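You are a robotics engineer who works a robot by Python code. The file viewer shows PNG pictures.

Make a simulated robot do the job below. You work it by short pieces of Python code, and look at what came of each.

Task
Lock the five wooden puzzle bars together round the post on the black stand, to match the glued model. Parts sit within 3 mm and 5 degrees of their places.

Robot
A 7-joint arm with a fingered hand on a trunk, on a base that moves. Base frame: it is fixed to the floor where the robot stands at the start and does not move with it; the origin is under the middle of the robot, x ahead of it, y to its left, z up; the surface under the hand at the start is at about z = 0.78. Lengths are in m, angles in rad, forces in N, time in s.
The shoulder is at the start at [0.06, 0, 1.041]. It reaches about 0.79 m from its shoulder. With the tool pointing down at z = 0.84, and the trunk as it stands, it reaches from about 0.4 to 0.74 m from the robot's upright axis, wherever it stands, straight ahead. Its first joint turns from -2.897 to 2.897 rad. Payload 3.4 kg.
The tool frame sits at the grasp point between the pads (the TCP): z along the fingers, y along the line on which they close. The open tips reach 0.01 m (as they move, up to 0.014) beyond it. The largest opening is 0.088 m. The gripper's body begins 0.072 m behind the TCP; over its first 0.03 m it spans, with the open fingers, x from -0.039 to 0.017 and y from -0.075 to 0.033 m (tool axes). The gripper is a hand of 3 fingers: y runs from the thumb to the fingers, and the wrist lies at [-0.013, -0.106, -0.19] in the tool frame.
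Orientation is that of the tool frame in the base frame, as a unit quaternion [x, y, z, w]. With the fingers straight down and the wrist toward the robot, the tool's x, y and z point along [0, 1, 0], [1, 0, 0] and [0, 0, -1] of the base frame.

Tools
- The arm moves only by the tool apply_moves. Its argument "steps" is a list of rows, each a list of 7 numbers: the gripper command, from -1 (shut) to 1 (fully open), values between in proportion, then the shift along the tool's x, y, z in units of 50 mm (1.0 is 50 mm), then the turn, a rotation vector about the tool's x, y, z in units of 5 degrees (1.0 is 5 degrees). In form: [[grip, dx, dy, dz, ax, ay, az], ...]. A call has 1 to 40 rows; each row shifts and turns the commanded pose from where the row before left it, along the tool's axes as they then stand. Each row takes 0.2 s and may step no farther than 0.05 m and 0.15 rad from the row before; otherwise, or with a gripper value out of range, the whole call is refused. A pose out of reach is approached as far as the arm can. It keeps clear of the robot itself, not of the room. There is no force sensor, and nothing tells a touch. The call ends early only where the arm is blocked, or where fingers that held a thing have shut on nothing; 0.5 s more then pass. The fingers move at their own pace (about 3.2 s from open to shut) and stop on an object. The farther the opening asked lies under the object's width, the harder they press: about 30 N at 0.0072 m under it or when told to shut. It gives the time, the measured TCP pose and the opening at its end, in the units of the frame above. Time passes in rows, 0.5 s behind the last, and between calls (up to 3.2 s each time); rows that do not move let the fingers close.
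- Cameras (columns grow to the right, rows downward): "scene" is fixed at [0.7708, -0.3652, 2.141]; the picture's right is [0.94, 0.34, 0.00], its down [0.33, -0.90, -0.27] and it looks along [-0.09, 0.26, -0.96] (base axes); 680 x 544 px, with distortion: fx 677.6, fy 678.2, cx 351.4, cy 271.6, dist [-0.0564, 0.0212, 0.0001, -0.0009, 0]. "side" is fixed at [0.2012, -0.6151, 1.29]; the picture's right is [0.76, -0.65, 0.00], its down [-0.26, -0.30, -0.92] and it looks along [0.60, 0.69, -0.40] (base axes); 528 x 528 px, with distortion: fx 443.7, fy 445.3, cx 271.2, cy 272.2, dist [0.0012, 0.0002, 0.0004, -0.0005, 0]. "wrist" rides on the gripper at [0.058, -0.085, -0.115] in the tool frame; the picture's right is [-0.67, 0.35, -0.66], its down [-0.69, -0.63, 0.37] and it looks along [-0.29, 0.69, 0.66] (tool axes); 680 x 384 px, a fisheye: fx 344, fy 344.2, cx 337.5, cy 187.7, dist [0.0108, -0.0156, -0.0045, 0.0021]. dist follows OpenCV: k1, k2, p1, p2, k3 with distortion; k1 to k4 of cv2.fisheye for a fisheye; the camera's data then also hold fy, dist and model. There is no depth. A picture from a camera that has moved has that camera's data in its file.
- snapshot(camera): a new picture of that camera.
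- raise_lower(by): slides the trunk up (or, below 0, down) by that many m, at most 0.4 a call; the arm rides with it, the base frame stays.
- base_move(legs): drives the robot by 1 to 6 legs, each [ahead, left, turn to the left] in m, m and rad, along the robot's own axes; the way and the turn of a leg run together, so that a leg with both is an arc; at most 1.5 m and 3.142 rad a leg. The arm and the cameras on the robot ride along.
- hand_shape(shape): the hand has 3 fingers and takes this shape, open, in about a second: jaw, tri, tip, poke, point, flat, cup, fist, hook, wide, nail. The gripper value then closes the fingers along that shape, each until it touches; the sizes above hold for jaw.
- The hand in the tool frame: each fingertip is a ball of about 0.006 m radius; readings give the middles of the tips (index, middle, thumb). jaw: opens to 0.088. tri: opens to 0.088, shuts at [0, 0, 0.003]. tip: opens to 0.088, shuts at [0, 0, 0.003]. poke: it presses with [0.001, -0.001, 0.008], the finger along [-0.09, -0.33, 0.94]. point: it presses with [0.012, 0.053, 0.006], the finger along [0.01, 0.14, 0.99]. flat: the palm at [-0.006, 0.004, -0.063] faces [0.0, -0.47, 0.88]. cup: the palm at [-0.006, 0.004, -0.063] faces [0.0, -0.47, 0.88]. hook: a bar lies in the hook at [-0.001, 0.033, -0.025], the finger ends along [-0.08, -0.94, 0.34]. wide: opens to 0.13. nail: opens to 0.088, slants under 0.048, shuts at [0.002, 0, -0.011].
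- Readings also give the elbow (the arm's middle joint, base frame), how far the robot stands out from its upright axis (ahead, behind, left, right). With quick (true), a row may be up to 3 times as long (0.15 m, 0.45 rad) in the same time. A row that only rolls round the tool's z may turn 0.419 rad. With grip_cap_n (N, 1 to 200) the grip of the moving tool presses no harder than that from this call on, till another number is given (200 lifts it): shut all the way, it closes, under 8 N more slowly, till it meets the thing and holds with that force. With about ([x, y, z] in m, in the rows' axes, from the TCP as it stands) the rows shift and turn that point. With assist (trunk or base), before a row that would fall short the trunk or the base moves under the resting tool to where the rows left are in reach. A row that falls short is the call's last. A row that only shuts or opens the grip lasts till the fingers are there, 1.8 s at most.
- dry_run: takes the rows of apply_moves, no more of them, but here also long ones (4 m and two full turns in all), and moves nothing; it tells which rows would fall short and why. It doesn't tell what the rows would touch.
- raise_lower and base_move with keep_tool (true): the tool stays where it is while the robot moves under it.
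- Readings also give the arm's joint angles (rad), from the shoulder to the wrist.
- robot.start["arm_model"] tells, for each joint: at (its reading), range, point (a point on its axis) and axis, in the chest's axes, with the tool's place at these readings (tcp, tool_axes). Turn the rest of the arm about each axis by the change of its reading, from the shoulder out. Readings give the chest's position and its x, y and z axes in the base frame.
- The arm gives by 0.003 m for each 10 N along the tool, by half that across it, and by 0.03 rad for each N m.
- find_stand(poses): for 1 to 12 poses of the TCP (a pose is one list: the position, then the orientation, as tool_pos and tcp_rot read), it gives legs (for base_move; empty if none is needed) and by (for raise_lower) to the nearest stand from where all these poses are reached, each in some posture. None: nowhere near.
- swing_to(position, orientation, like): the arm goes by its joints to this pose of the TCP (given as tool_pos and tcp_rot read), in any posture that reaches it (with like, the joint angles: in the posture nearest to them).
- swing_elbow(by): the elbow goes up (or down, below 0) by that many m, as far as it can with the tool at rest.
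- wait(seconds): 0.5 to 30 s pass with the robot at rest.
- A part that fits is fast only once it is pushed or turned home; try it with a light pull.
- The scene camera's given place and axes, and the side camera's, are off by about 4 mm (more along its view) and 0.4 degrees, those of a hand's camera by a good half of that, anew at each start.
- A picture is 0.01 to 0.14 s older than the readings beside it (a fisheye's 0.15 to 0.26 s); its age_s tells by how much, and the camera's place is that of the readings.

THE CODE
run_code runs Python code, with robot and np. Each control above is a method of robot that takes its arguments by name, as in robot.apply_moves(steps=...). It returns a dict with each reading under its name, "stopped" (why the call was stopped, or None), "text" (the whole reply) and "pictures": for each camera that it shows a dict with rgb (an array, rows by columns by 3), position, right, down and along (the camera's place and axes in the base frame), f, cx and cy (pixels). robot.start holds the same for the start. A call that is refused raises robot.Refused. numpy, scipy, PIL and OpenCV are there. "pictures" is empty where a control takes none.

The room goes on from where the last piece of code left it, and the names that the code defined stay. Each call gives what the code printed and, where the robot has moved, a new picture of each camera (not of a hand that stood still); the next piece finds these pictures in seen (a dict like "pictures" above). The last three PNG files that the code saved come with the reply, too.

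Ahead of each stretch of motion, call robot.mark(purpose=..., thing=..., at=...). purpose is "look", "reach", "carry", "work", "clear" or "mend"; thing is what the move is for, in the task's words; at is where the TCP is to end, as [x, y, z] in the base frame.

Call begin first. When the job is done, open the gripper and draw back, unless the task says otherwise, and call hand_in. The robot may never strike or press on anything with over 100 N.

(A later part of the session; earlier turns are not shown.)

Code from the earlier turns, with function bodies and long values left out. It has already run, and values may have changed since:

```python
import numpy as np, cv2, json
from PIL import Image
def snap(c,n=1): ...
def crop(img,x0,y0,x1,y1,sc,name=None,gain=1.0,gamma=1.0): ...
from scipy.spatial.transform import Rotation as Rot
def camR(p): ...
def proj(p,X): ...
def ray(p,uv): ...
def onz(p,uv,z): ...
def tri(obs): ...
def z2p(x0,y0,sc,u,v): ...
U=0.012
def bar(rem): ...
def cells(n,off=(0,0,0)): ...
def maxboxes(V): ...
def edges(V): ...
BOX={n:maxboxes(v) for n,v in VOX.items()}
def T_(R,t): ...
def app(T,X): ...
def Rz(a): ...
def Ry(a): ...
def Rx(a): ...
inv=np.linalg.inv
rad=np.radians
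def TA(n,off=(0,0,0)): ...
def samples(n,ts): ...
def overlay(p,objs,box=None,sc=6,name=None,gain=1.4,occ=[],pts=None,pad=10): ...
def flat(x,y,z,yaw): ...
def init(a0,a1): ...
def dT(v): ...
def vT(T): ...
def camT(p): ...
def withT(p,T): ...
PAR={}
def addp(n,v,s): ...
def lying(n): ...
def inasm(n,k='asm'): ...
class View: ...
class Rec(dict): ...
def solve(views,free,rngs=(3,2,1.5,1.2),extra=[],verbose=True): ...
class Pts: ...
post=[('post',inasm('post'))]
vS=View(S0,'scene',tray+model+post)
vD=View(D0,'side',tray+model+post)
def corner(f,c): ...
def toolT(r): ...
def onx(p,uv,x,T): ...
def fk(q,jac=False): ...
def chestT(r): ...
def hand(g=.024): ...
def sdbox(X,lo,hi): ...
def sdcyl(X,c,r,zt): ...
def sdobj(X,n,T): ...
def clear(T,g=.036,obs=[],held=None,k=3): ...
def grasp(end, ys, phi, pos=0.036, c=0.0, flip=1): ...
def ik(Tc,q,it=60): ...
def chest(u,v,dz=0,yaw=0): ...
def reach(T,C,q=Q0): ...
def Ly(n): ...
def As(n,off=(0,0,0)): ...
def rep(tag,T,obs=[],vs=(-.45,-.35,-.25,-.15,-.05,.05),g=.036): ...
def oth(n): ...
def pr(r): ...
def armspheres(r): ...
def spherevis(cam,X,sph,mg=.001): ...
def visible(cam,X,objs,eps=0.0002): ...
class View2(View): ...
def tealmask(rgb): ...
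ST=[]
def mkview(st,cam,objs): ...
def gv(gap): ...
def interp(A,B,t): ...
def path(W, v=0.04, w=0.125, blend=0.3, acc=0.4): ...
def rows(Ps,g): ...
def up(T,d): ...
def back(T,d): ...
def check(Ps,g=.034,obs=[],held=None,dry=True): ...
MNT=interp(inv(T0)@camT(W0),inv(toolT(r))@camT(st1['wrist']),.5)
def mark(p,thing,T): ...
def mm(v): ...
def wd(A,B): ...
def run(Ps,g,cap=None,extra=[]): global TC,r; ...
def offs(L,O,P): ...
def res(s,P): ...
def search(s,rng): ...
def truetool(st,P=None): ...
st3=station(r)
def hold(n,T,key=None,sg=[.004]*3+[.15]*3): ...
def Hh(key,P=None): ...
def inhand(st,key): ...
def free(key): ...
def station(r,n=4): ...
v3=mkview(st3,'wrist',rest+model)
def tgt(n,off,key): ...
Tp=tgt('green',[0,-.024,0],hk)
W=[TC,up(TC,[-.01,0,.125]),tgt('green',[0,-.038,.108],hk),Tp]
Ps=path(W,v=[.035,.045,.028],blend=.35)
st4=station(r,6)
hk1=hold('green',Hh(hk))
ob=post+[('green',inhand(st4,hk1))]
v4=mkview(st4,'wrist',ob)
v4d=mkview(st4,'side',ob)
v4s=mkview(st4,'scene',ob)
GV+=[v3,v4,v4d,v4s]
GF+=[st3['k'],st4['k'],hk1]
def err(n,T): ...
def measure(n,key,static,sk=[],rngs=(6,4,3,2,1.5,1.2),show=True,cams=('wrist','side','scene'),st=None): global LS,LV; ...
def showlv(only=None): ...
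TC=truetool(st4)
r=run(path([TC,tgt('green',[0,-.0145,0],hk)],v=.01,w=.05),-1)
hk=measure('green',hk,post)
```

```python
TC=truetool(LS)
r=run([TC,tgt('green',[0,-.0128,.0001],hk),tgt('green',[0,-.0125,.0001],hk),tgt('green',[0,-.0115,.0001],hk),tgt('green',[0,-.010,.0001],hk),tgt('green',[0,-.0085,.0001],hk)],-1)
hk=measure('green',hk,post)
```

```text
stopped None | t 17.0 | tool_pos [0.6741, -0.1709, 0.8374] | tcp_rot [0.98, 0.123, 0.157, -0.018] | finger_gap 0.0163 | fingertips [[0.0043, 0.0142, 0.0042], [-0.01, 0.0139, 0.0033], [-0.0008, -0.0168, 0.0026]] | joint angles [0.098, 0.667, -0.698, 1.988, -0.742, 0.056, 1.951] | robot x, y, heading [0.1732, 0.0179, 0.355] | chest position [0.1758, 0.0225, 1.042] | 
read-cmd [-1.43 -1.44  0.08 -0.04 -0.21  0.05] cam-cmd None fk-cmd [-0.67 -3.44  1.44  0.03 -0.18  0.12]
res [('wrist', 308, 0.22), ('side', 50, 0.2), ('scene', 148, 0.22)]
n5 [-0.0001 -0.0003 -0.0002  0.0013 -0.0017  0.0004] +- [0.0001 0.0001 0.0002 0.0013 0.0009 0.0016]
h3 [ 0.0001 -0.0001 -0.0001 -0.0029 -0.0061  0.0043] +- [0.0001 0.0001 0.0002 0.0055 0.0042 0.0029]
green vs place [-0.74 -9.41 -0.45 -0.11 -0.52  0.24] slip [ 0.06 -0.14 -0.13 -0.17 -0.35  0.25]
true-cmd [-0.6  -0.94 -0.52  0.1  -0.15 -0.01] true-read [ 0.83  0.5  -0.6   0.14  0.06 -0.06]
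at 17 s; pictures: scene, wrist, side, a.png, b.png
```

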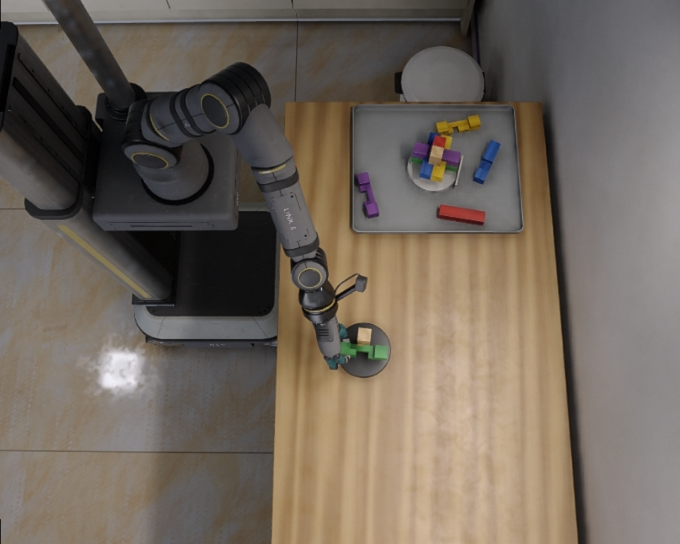

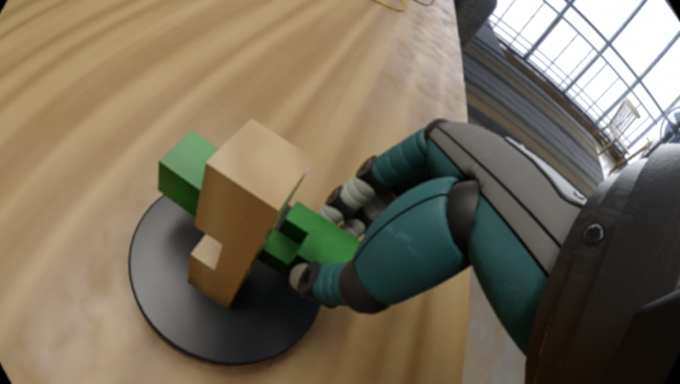

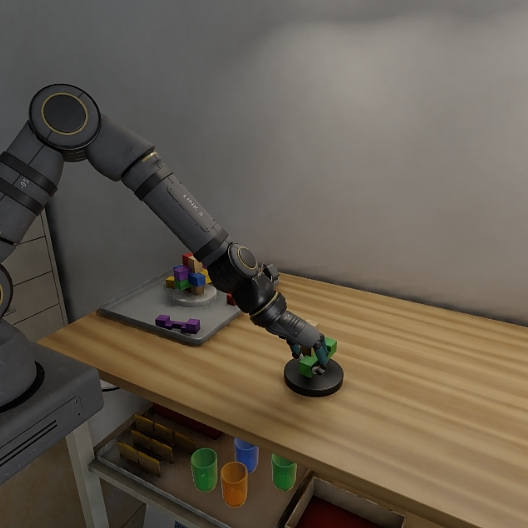

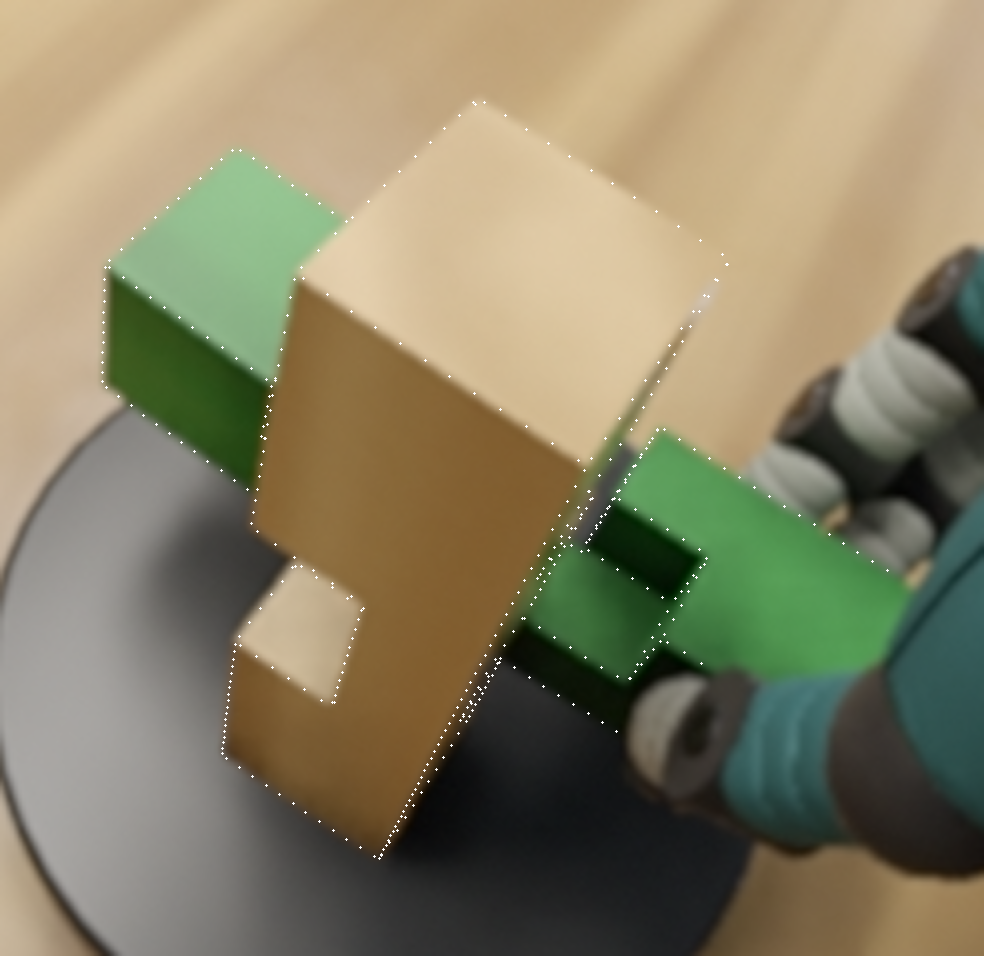

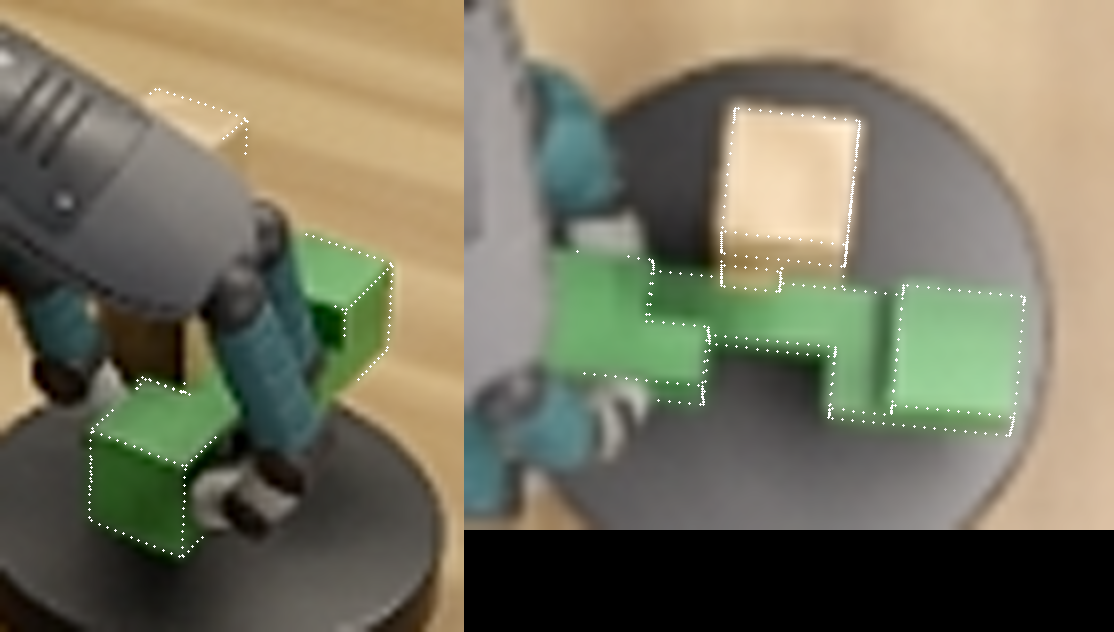

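```python
TC=truetool(LS)
r=run(path([TC,tgt('green',[-.0002,.0009,-.0002],hk)],v=.003,w=.05),-1)
hk=measure('green',hk,post)
```

```text
stopped None | t 18.4 | tool_pos [0.6732, -0.1628, 0.8375] | tcp_rot [0.981, 0.123, 0.152, -0.017] | finger_gap 0.0166 | fingertips [[0.0054, 0.0133, 0.0041], [-0.0087, 0.0137, 0.0026], [0.0001, -0.0162, 0.0012]] | joint angles [0.049, 0.663, -0.719, 2.005, -0.733, 0.073, 1.963] | robot x, y, heading [0.1732, 0.0179, 0.355] | chest position [0.1758, 0.0223, 1.042] | 
read-cmd [ 0.23 -2.67  0.15 -0.3  -0.02  0.28] cam-cmd None fk-cmd [ 0.37 -2.92  1.75 -0.27 -0.09  0.3 ]
res [('wrist', 332, 0.26), ('side', 49, 0.2), ('scene', 157, 0.2)]
n6 [-0.0006  0.0013  0.0009  0.0004 -0.0009  0.0023] +- [0.0001 0.0001 0.0002 0.0014 0.0009 0.0017]
h4 [ 0.0011  0.0009  0.0009 -0.0028 -0.0084  0.0242] +- [0.0001 0.0001 0.0002 0.0054 0.0043 0.0031]
green vs place [ 0.79  0.01  0.32 -0.37 -0.48  1.46] slip [ 1.1   0.88  0.91 -0.16 -0.48  1.39]
true-cmd [ 0.33 -1.77 -0.39 -0.2  -0.06  0.07] true-read [ 0.1   0.89 -0.54  0.1  -0.03 -0.21]
at 18 s; pictures: scene, wrist, side, a.png, b.png
```

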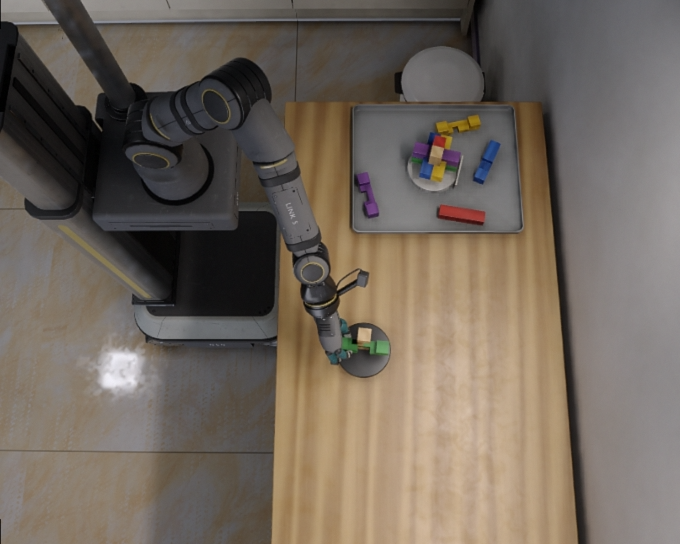

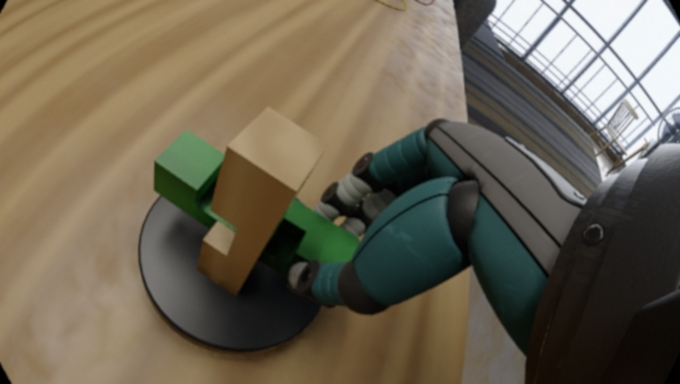

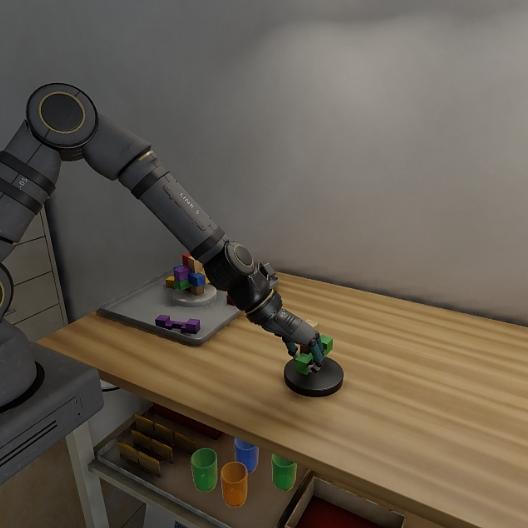

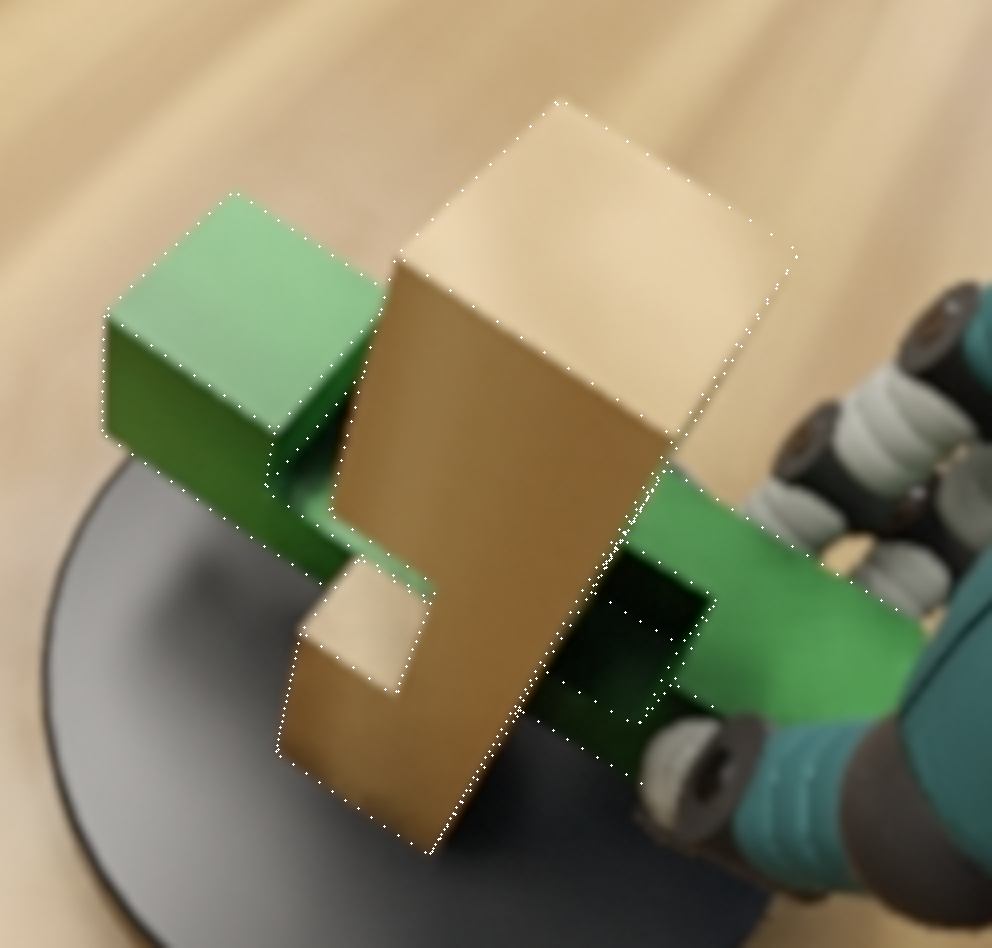

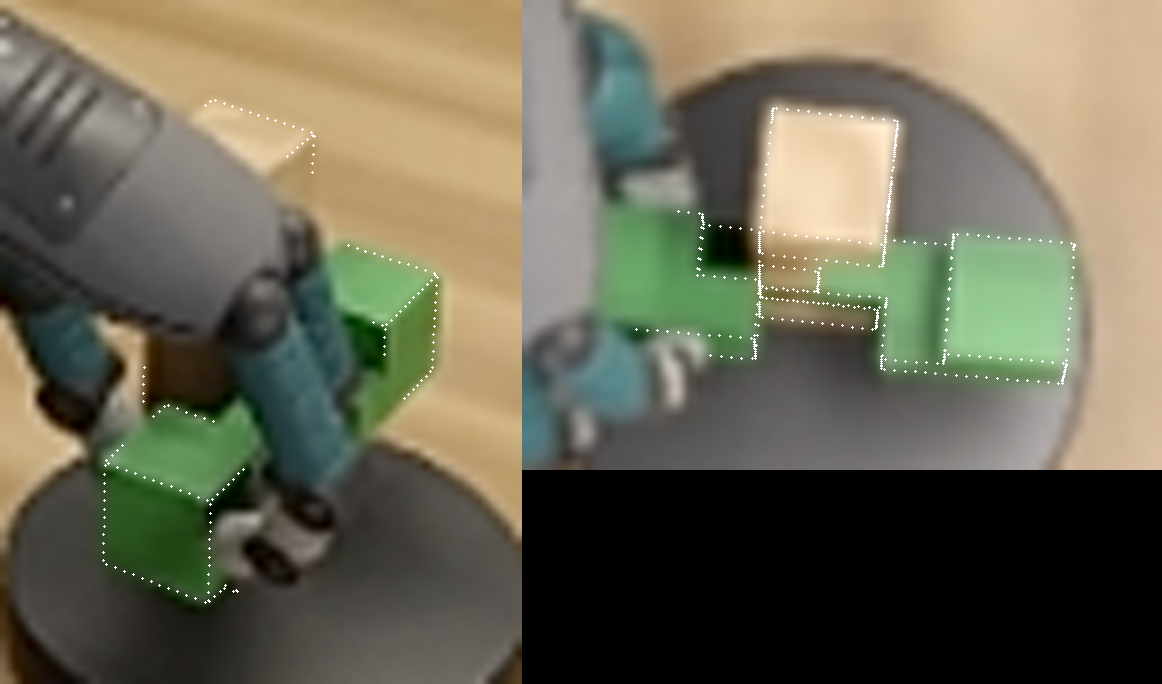

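```python
TC=truetool(LS)
mark('work','green puzzle bar',tgt('green',[-.0002,.0007,-.0002],hk))
r=run(path([TC,tgt('green',[-.0002,.0008,-.0002],hk)],v=.002,w=.03),-1)
hk=measure('green',hk,post)
```

```text
stopped None | t 19.3 | tool_pos [0.6714, -0.1583, 0.8375] | tcp_rot [0.983, 0.109, 0.148, -0.018] | finger_gap 0.0166 | fingertips [[0.0071, 0.0137, 0.0041], [-0.0087, 0.0137, 0.0026], [0.0001, -0.0162, 0.0012]] | joint angles [0.059, 0.651, -0.695, 1.998, -0.717, 0.12, 1.963] | robot x, y, heading [0.1732, 0.0179, 0.355] | chest position [0.1758, 0.0224, 1.042] | 
read-cmd [-0.54  2.27  0.78 -0.04  0.    0.09] cam-cmd None fk-cmd [-0.16 -0.47  2.63  0.02  0.02 -0.06]
res [('wrist', 345, 0.22), ('side', 57, 0.3), ('scene', 160, 0.38)]
n7 [ 0.0005  0.0009  0.0012  0.0009 -0.0006 -0.0019] +- [0.0001 0.0001 0.0002 0.0015 0.0009 0.0017]
h5 [ 0.0002 -0.0007  0.0012  0.005  -0.0169 -0.0275] +- [0.0001 0.0001 0.0002 0.0052 0.004  0.0029]
green vs place [ 0.37  0.92  0.74  0.37 -0.89 -1.51] slip [ 0.2  -0.69  1.24  0.29 -0.97 -1.58]
true-cmd [ 0.18  0.83 -0.25  0.06  0.1   0.07] true-read [ 0.72 -1.44 -1.03  0.1   0.1  -0.03]
at 19 s; pictures: scene, wrist, side, a.png, b.png
```

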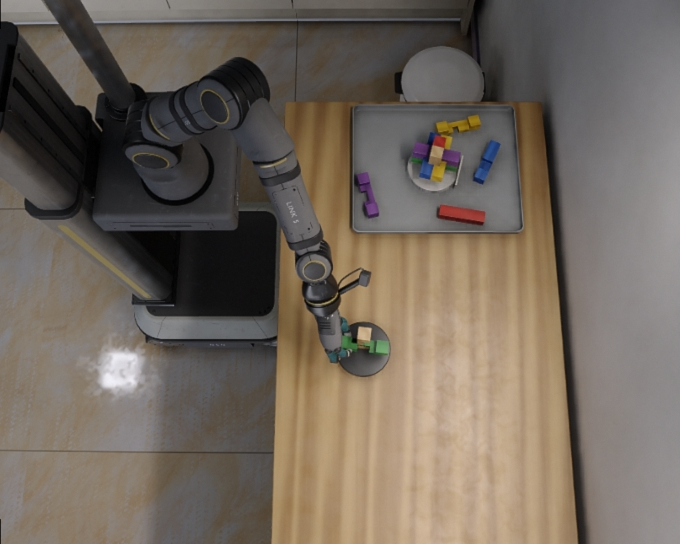

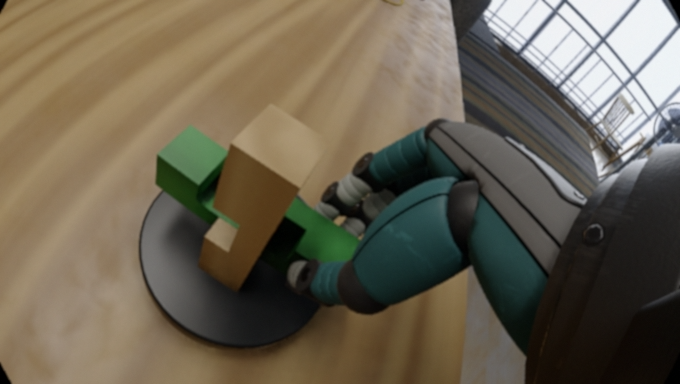

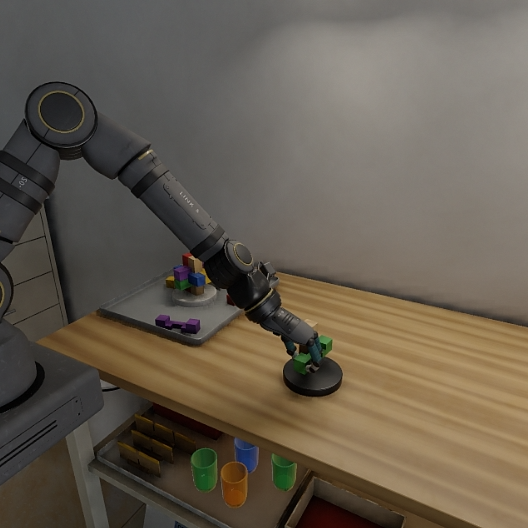

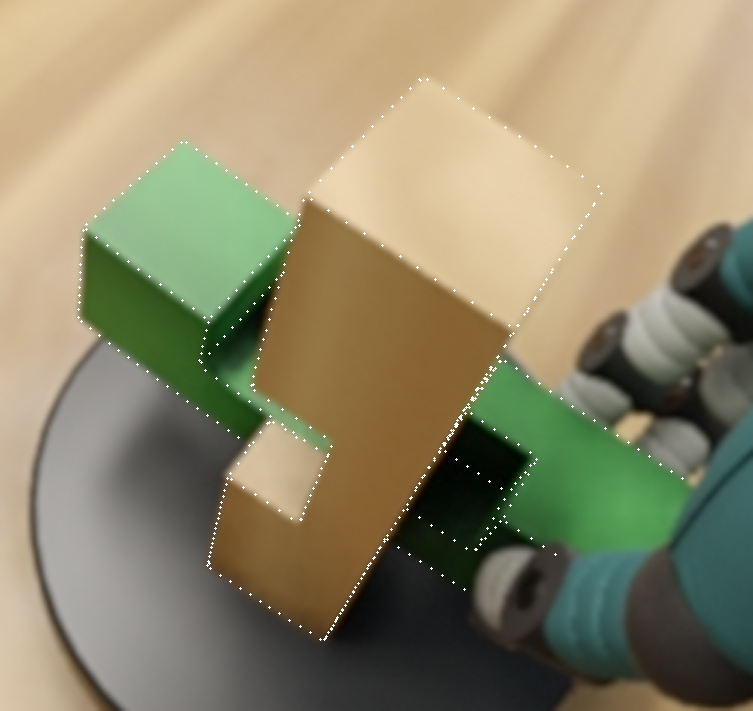

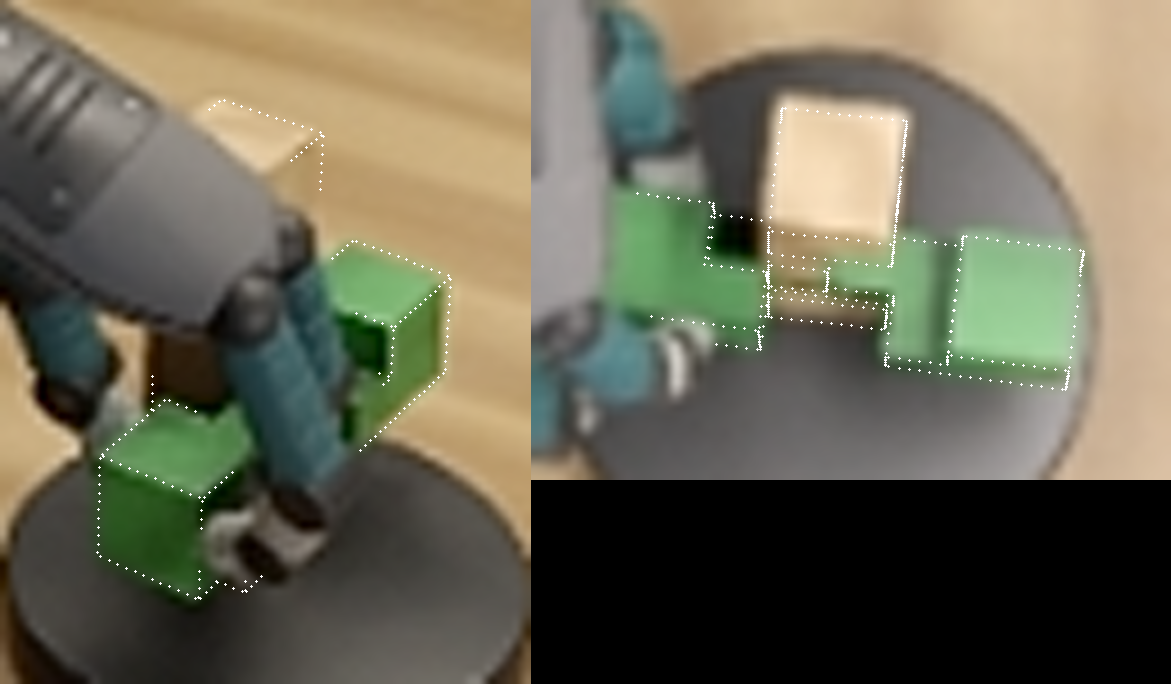

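```python
_samples=samples
def samples(n,ts):
    if n!='disc': return _samples(n,ts)
    a=np.linspace(0,2*np.pi,30*len(ts),endpoint=False);c,s_=np.cos(a),np.sin(a)
    return np.c_[c,s_,0*a]*.055/U,np.c_[-s_,c,0*a],np.c_[-c,-s_,-1+0*a]*1e-3,np.ones(len(a))
BOX['disc']=[]
addp('disc',[0,0,-.048,1],[.0002,.0002,.001,.02])
def asmT(k,P=None):
    v=(P or PAR)[k];T=flat(*v[:4])
    return T if len(v)==4 else T@dT(np.r_[0,0,0,v[4],v[5],0])
def inasm(n,k='asm'): return lambda P:asmT(k,P)@TA(n)
def disc(k): return ('disc',lambda P:asmT(k,P)@T_(np.eye(3)*P['disc'][3],P['disc'][:3]))
for v in [vS,vD,v4,v4d,v4s]+ST[4]['views']: v.objs=v.objs+[disc('asm')]
GV+=ST[4]['views'];GF+=['n4','h2','disc']
solve(GV,GF,rngs=(3,2,1.5,1.2),verbose=['disc','asm','wrist','scene','side','n3','n4'])
ASM0=PAR['asm'].copy();AK=['asm']
def newasm():
    k='a%d'%len(PAR);addp(k,np.r_[PAR[AK[-1]][:2],ASM0[2],PAR[AK[-1]][3],0,0],[.003,.003,.00005,.05,.001,.001]);AK.append(k);return k
def As(n,off=(0,0,0)): return asmT(AK[-1])@TA(n,np.array(off))
def err(n,T): return wd(inv(asmT(AK[-1]))@T,TA(n))
PLACED={}
def placed(n,k,ak): return lambda P:asmT(ak,P)@Hh(k,P)
def measure(n,key,extra=[],rngs=(6,4,3,2,1.5,1.2),show=True,cams=('wrist','side','scene'),st=None,sg=[.0006]*3+[.02]*3):
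    global LV,LS
    st=st or station(r,6);k=hold(n,Hh(key)) if n else None;ak=newasm();a0=PAR[ak].copy()
    for m in PLACED: PLACED[m]=hold(m,Hh(PLACED[m]),sg=sg)
    ob=[('post',inasm('post',ak))]+[(m,placed(m,kk,ak)) for m,kk in PLACED.items()]+([(n,inhand(st,k))] if n else [])+[disc(ak)]+extra
    LV=[mkview(st,c,ob) for c in cams];LS=st;st['views']=LV;st['free']=[st['k'],ak]+([k] if n else [])+list(PLACED.values());st['held']=(n,k)
    solve(LV,st['free'],rngs=rngs,verbose=[None])
    print('stand moved',((PAR[ak]-a0)*[1e3,1e3,1e3,57.3,57.3,57.3]).round(2),PAR[ak][:4],'view noise',mm(PAR[st['k']]))
    report(show)
    return k
def report(show=True):
    st=LS;n,k=st['held']
    for m,kk in PLACED.items(): print(m,'vs place',wd(Hh(kk),TA(m)))
    if n: print('HELD',n,'vs place',err(n,truetool(st)@Hh(k)),'slip',mm(PAR[k]))
    print('true-cmd',wd(truetool(st),st['cmd']),'true-read',wd(truetool(st),st['T']))
    if show: showlv()
for i,k in[(4,'h2'),(5,'h3'),(6,'h4'),(7,'h5')]: hk=measure('green',k,st=ST[i],show=i==7)
```

```text
res [('scene', 884, 0.16), ('side', 726, 0.18), ('wrist', 630, 0.19), ('wrist', 436, 0.18), ('wrist', 819, 0.2), ('wrist', 437, 0.21), ('wrist', 326, 0.16), ('side', 104, 0.17), ('scene', 198, 0.19), ('wrist', 382, 0.16), ('side', 97, 0.23), ('scene', 193, 0.24)]
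scene [-0.0013  0.0046  0.0078  0.0044 -0.0082 -0.0028] +- [0.0021 0.0023 0.0021 0.0016 0.0015 0.0017]
side [-0.0022 -0.      0.0001 -0.0033  0.002  -0.0027] +- [0.0019 0.002  0.0016 0.0014 0.0019 0.0014]
wrist [ 0.001   0.0009 -0.0013 -0.003   0.0005  0.0026] +- [0.0011 0.001  0.0014 0.0013 0.0013 0.0015]
asm [ 0.7052 -0.1517  0.845   0.2483] +- [0.001  0.001  0.0016 0.0031]
n3 [ 0.0006 -0.0002 -0.0002  0.0012 -0.0003 -0.0014] +- [0.0007 0.0007 0.0007 0.0013 0.0011 0.0017]
n4 [-0.0003  0.0005  0.0005 -0.0004 -0.0001  0.0018] +- [0.0007 0.0006 0.0007 0.0014 0.0011 0.0017]
disc [-0.0001 -0.0001 -0.0491  0.9949] +- [0.0001 0.0001 0.0002 0.0014]
res [('wrist', 384, 0.15), ('side', 98, 0.21), ('scene', 193, 0.24)]
stand moved [-0.09  0.02  0.    0.24 -0.   -0.  ] [ 0.7051 -0.1517  0.845   0.2525] view noise [-0.35  0.55  0.46 -0.    0.02  0.02]
HELD green vs place [  0.23 -12.01  -0.8   -1.07   0.19   2.42] slip [ 0.01 -0.02 -0.03 -0.   -0.02  0.01]
true-cmd [ 1.1   1.28 -0.03  0.06 -0.21  0.25] true-read [0.39 0.63 0.95 0.09 0.08 0.02]
res [('wrist', 370, 0.21), ('side', 95, 0.2), ('scene', 191, 0.23)]
stand moved [-0.03  0.09  0.   -0.51 -0.02 -0.03] [ 0.7051 -0.1516  0.845   0.2435] view noise [ 0.2  -0.76 -0.55  0.04 -0.08  0.01]
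HELD green vs place [-0.71 -9.5  -0.57 -0.13 -0.65  0.33] slip [ 0.05 -0.11 -0.03 -0.   -0.13  0.07]
true-cmd [-0.53 -0.42 -0.14  0.07 -0.19 -0.01] true-read [ 0.9   1.01 -0.22  0.11  0.03 -0.06]
res [('wrist', 394, 0.27), ('side', 98, 0.2), ('scene', 201, 0.22)]
stand moved [ 0.33 -0.08  0.    0.55 -0.   -0.01] [ 0.7054 -0.1517  0.845   0.2532] view noise [-0.08  1.03  0.71 -0.02 -0.02  0.03]
HELD green vs place [ 0.71 -0.14  0.18 -0.41 -0.66  1.11] slip [ 0.05 -0.12 -0.04  0.02 -0.15  0.1 ]
true-cmd [ 0.65 -1.45 -0.03 -0.26 -0.11  0.16] true-read [ 0.42  1.21 -0.18  0.04 -0.08 -0.12]
res [('wrist', 407, 0.19), ('side', 102, 0.14), ('scene', 207, 0.25)]
stand moved [-1.1   1.53  0.   -1.31  0.01 -0.01] [ 0.7043 -0.1502  0.845   0.2304] view noise [ 0.53 -0.93  1.12 -0.05 -0.02 -0.05]
HELD green vs place [ 0.76  0.25  0.    0.3  -0.93 -0.78] slip [ 0.17 -0.37 -0.4   0.02 -0.03  0.05]
true-cmd [-0.2   2.6  -0.11 -0.01  0.06 -0.02] true-read [ 0.34  0.34 -0.9   0.03  0.06 -0.12]
at 19 s; pictures: a.png, b.png
```

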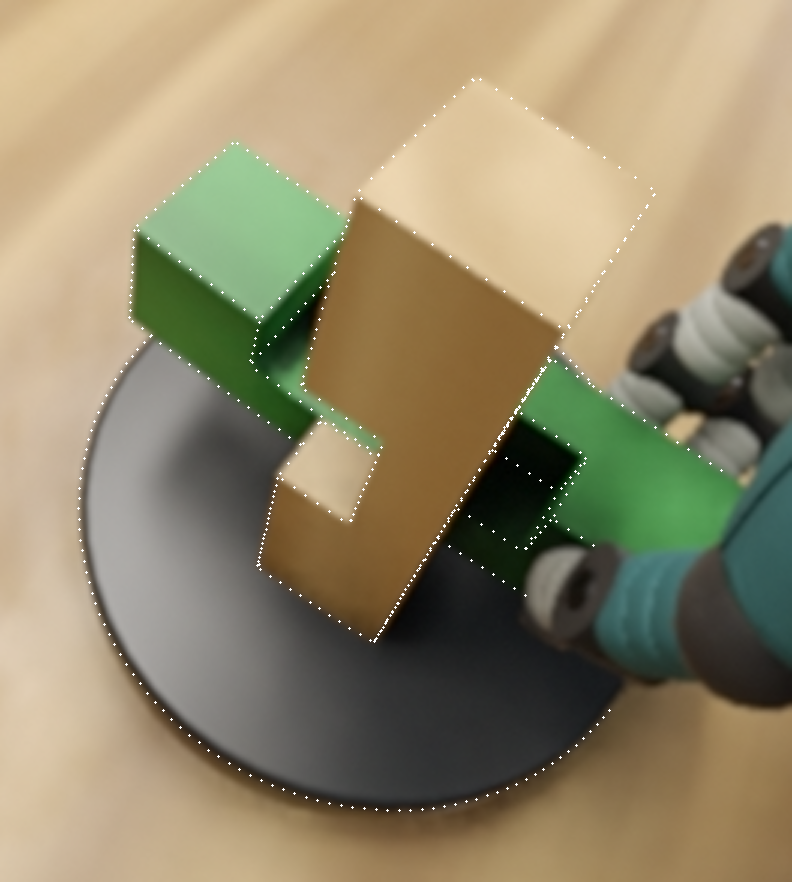

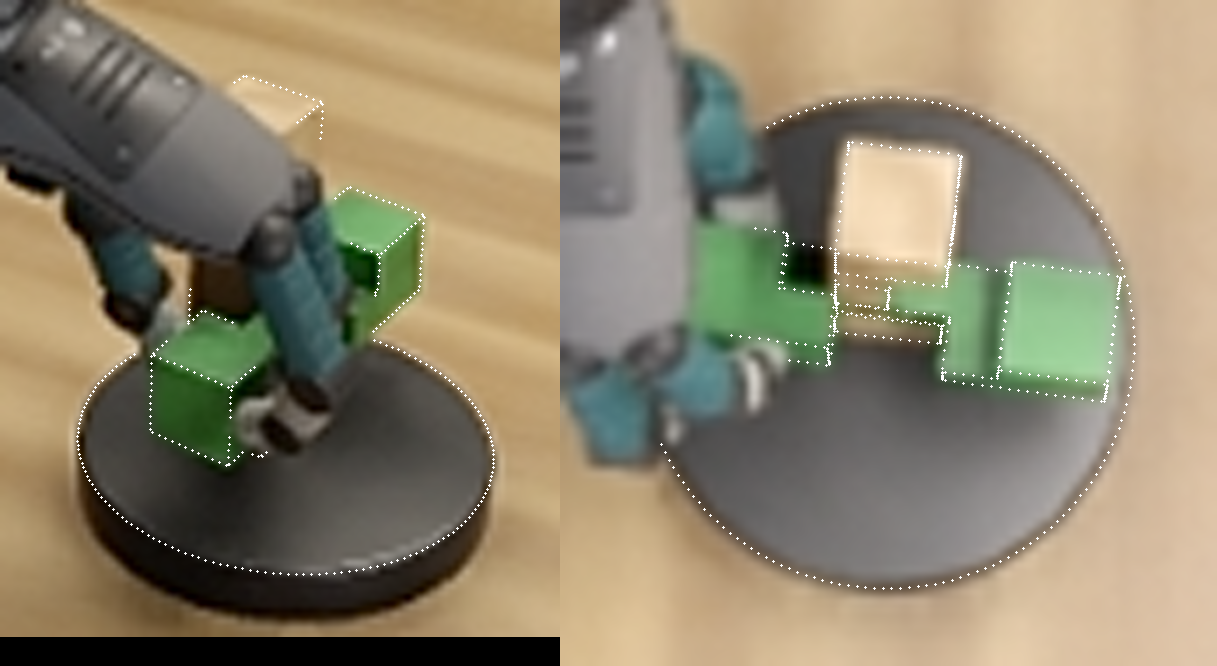

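```python
TC=truetool(LS)
def adj(d,rot=(0,0,0),about=None):
    A=asmT(AK[-1]);c=A[:3,3] if about is None else about
    Rm=A[:3,:3]@Rot.from_rotvec(rad(rot)).as_matrix()@A[:3,:3].T
    return T_(Rm,c-Rm@c+A[:3,:3]@np.array(d)/1000)@TC
r=run(path([TC,adj([-1.1,-.15,-.1])],v=.002,w=.03),-1)
hk=measure('green',hk)
```

```text
stopped None | t 19.9 | tool_pos [0.6718, -0.1598, 0.8368] | tcp_rot [0.983, 0.108, 0.147, -0.018] | finger_gap 0.0166 | fingertips [[0.0071, 0.0137, 0.0041], [-0.0087, 0.0137, 0.0026], [0.0001, -0.0162, 0.0012]] | joint angles [0.059, 0.648, -0.695, 2.0, -0.719, 0.12, 1.962] | robot x, y, heading [0.1732, 0.0179, 0.355] | chest position [0.1758, 0.0225, 1.042] | 
read-cmd [ 1.1  -1.44  0.3  -0.02  0.06  0.01] cam-cmd None fk-cmd [ 0.72 -2.43  3.34  0.04 -0.02  0.05]
res [('wrist', 397, 0.15), ('side', 96, 0.19), ('scene', 205, 0.23)]
stand moved [-0.28  0.05  0.   -0.14 -0.   -0.01] [ 0.7041 -0.1501  0.845   0.2279] view noise [ 0.47 -0.14  0.83  0.01 -0.03  0.01]
HELD green vs place [ 0.65  0.55  0.47  0.21 -0.12 -0.15] slip [-0.5   0.63 -0.03 -0.21  0.75  0.56]
true-cmd [ 1.2   0.23  0.63  0.09  0.08 -0.07] true-read [ 0.11  1.67  0.34  0.11  0.02 -0.08]
at 20 s; pictures: scene, wrist, side, a.png, b.png
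```

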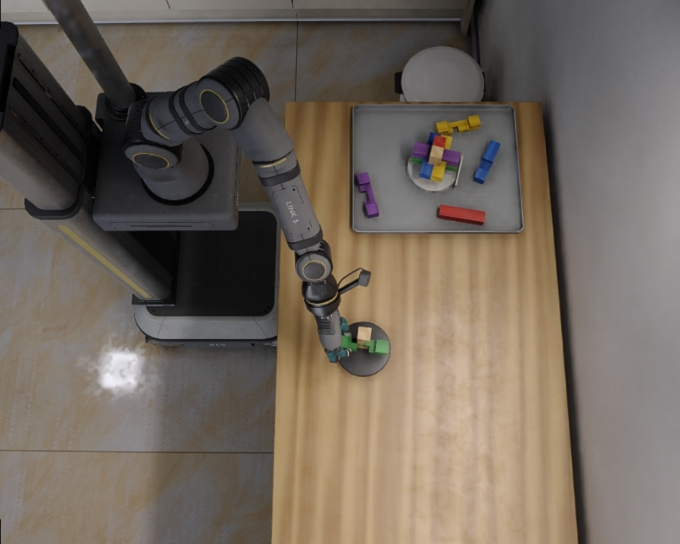

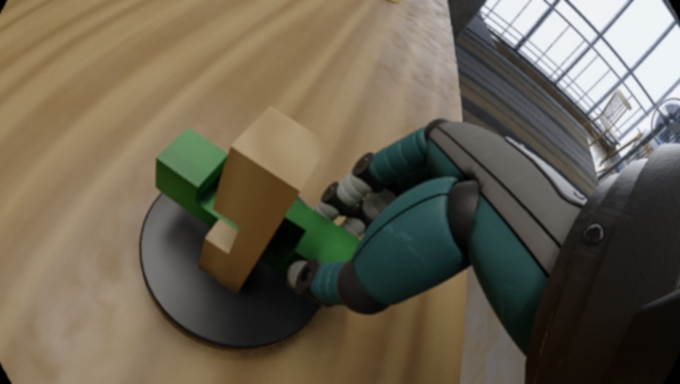

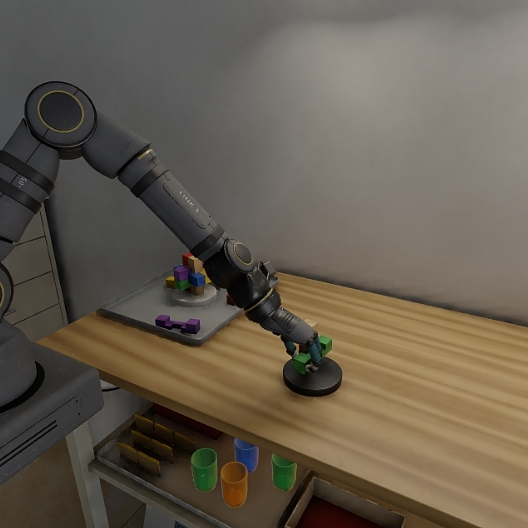

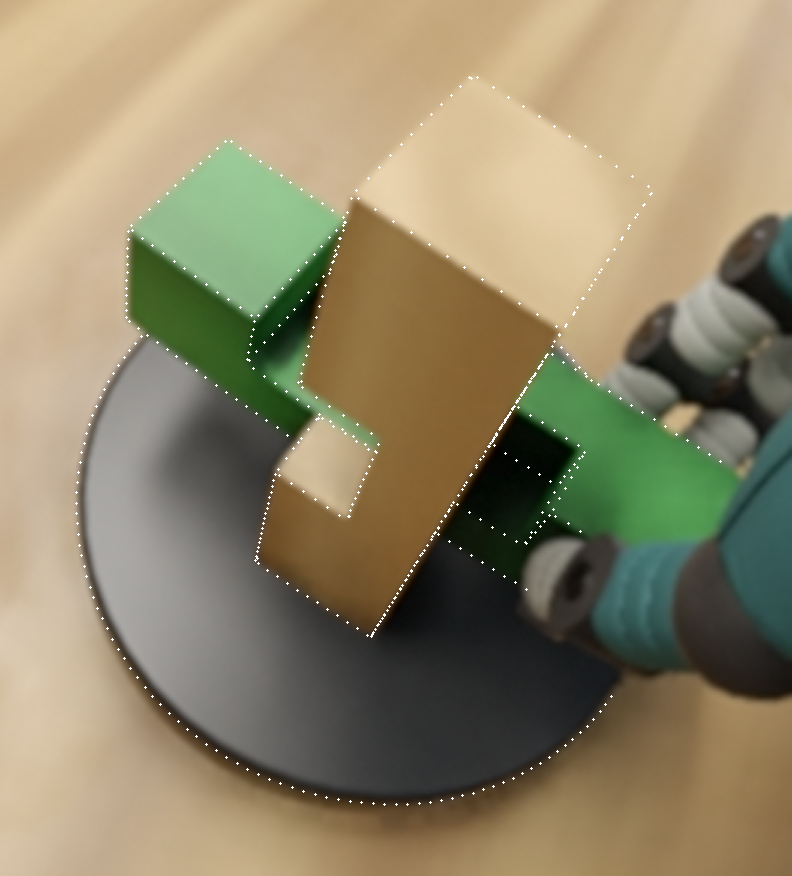

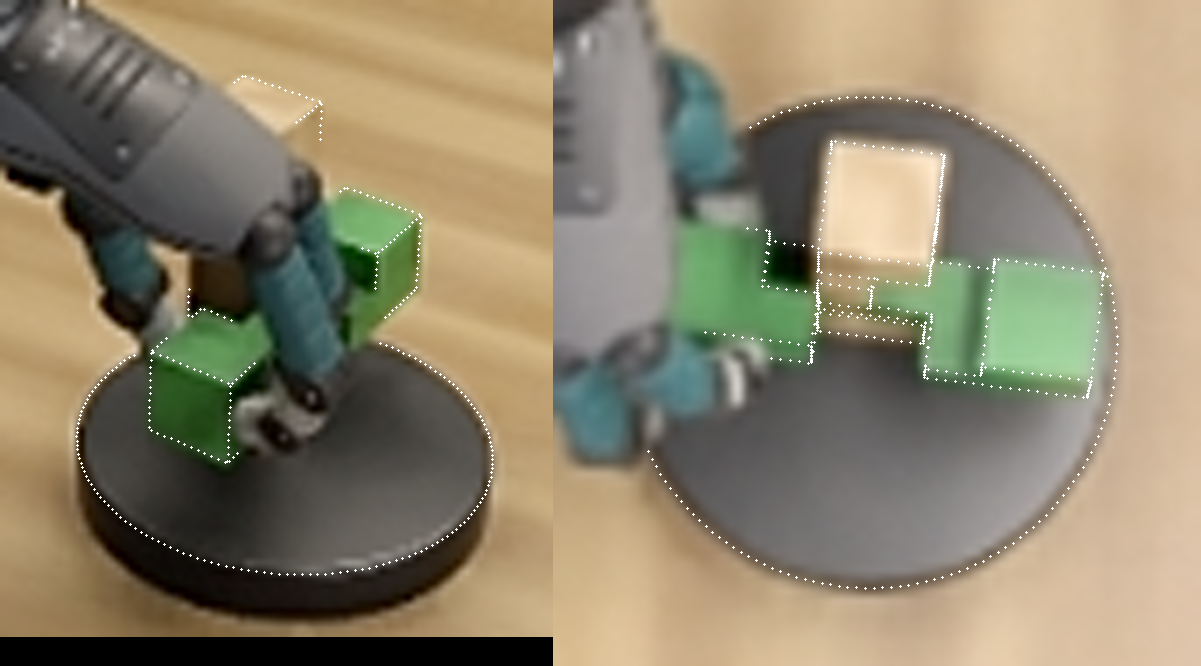

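```python
TC=truetool(LS)
r=run(path([TC,adj([-1.1,-.1,-.6])],v=.002,w=.03),-1)
hk=measure('green',hk)
for a in ST[3:]: print(a['r']['joint angles'],(chestT(ST[3]['r'])@fk(a['r']['joint angles']))[:3,3],a['T'][:3,3],(camT(a['wrist'])@inv(MNT))[:3,3],truetool(a)[:3,3],a['cmd'][:3,3])
```

```text
stopped None | t 20.4 | tool_pos [0.6701, -0.1588, 0.8376] | tcp_rot [0.983, 0.108, 0.147, -0.018] | finger_gap 0.0166 | fingertips [[0.0071, 0.0137, 0.0041], [-0.0087, 0.0137, 0.0026], [0.0001, -0.0162, 0.0012]] | joint angles [0.058, 0.648, -0.698, 2.004, -0.719, 0.117, 1.962] | robot x, y, heading [0.1732, 0.0179, 0.355] | chest position [0.1758, 0.0225, 1.042] | 
read-cmd [-0.76 -0.32  1.06 -0.11 -0.02  0.08] cam-cmd None fk-cmd [-0.83 -2.92  2.83 -0.03 -0.05  0.06]
res [('wrist', 384, 0.24), ('side', 99, 0.2), ('scene', 206, 0.26)]
stand moved [-0.2   0.14  0.    0.32 -0.   -0.  ] [ 0.7039 -0.15    0.845   0.2334] view noise [ 2.6   0.06  1.14 -0.   -0.    0.02]
HELD green vs place [-0.06  0.23  0.36  0.26  0.21 -0.38] slip [ 0.39 -0.29 -0.8   0.11  0.36  0.12]
true-cmd [-0.23  0.23  1.28 -0.05 -0.04 -0.03] true-read [ 0.53  0.55  0.22  0.06 -0.02 -0.11]
[0.229, 0.654, -0.572, 1.904, -0.745, 0.173, 1.881] [ 0.6807 -0.1867  0.8411] [ 0.6794 -0.1862  0.839 ] [ 0.6794 -0.1851  0.839 ] [ 0.68   -0.1848  0.8393] [ 0.6786 -0.1836  0.8369]
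[0.087, 0.688, -0.73, 1.988, -0.764, 0.005, 1.936] [ 0.6765 -0.1776  0.8386] [ 0.6769 -0.1745  0.836 ] [ 0.6773 -0.1733  0.8375] [ 0.6773 -0.1739  0.837 ] [ 0.6762 -0.1751  0.837 ]
[0.098, 0.667, -0.698, 1.988, -0.742, 0.056, 1.951] [ 0.6749 -0.1729  0.8387] [ 0.6741 -0.1709  0.8374] [ 0.6752 -0.1706  0.8366] [ 0.675  -0.1699  0.8372] [ 0.6755 -0.1695  0.8373]
[0.049, 0.663, -0.719, 2.005, -0.733, 0.073, 1.963] [ 0.6734 -0.1628  0.8391] [ 0.6732 -0.1628  0.8375] [ 0.6732 -0.1606  0.838 ] [ 0.6736 -0.1616  0.8373] [ 0.673  -0.1601  0.8373]
[0.059, 0.651, -0.695, 1.998, -0.717, 0.12, 1.963] [ 0.6718 -0.161   0.8394] [ 0.6714 -0.1583  0.8375] [ 0.6711 -0.1591  0.8375] [ 0.6717 -0.158   0.8366] [ 0.6719 -0.1606  0.8367]
[0.059, 0.648, -0.695, 2.0, -0.719, 0.12, 1.962] [ 0.6714 -0.1608  0.8399] [ 0.6718 -0.1598  0.8368] [ 0.6713 -0.1584  0.8378] [ 0.6719 -0.1581  0.8371] [ 0.6707 -0.1584  0.8365]
[0.058, 0.648, -0.698, 2.004, -0.719, 0.117, 1.962] [ 0.67   -0.1614  0.8394] [ 0.6701 -0.1588  0.8376] [ 0.6679 -0.1588  0.8382] [ 0.6706 -0.1582  0.8378] [ 0.6709 -0.1585  0.8365]
at 20 s; pictures: scene, wrist, side, a.png, b.png
```

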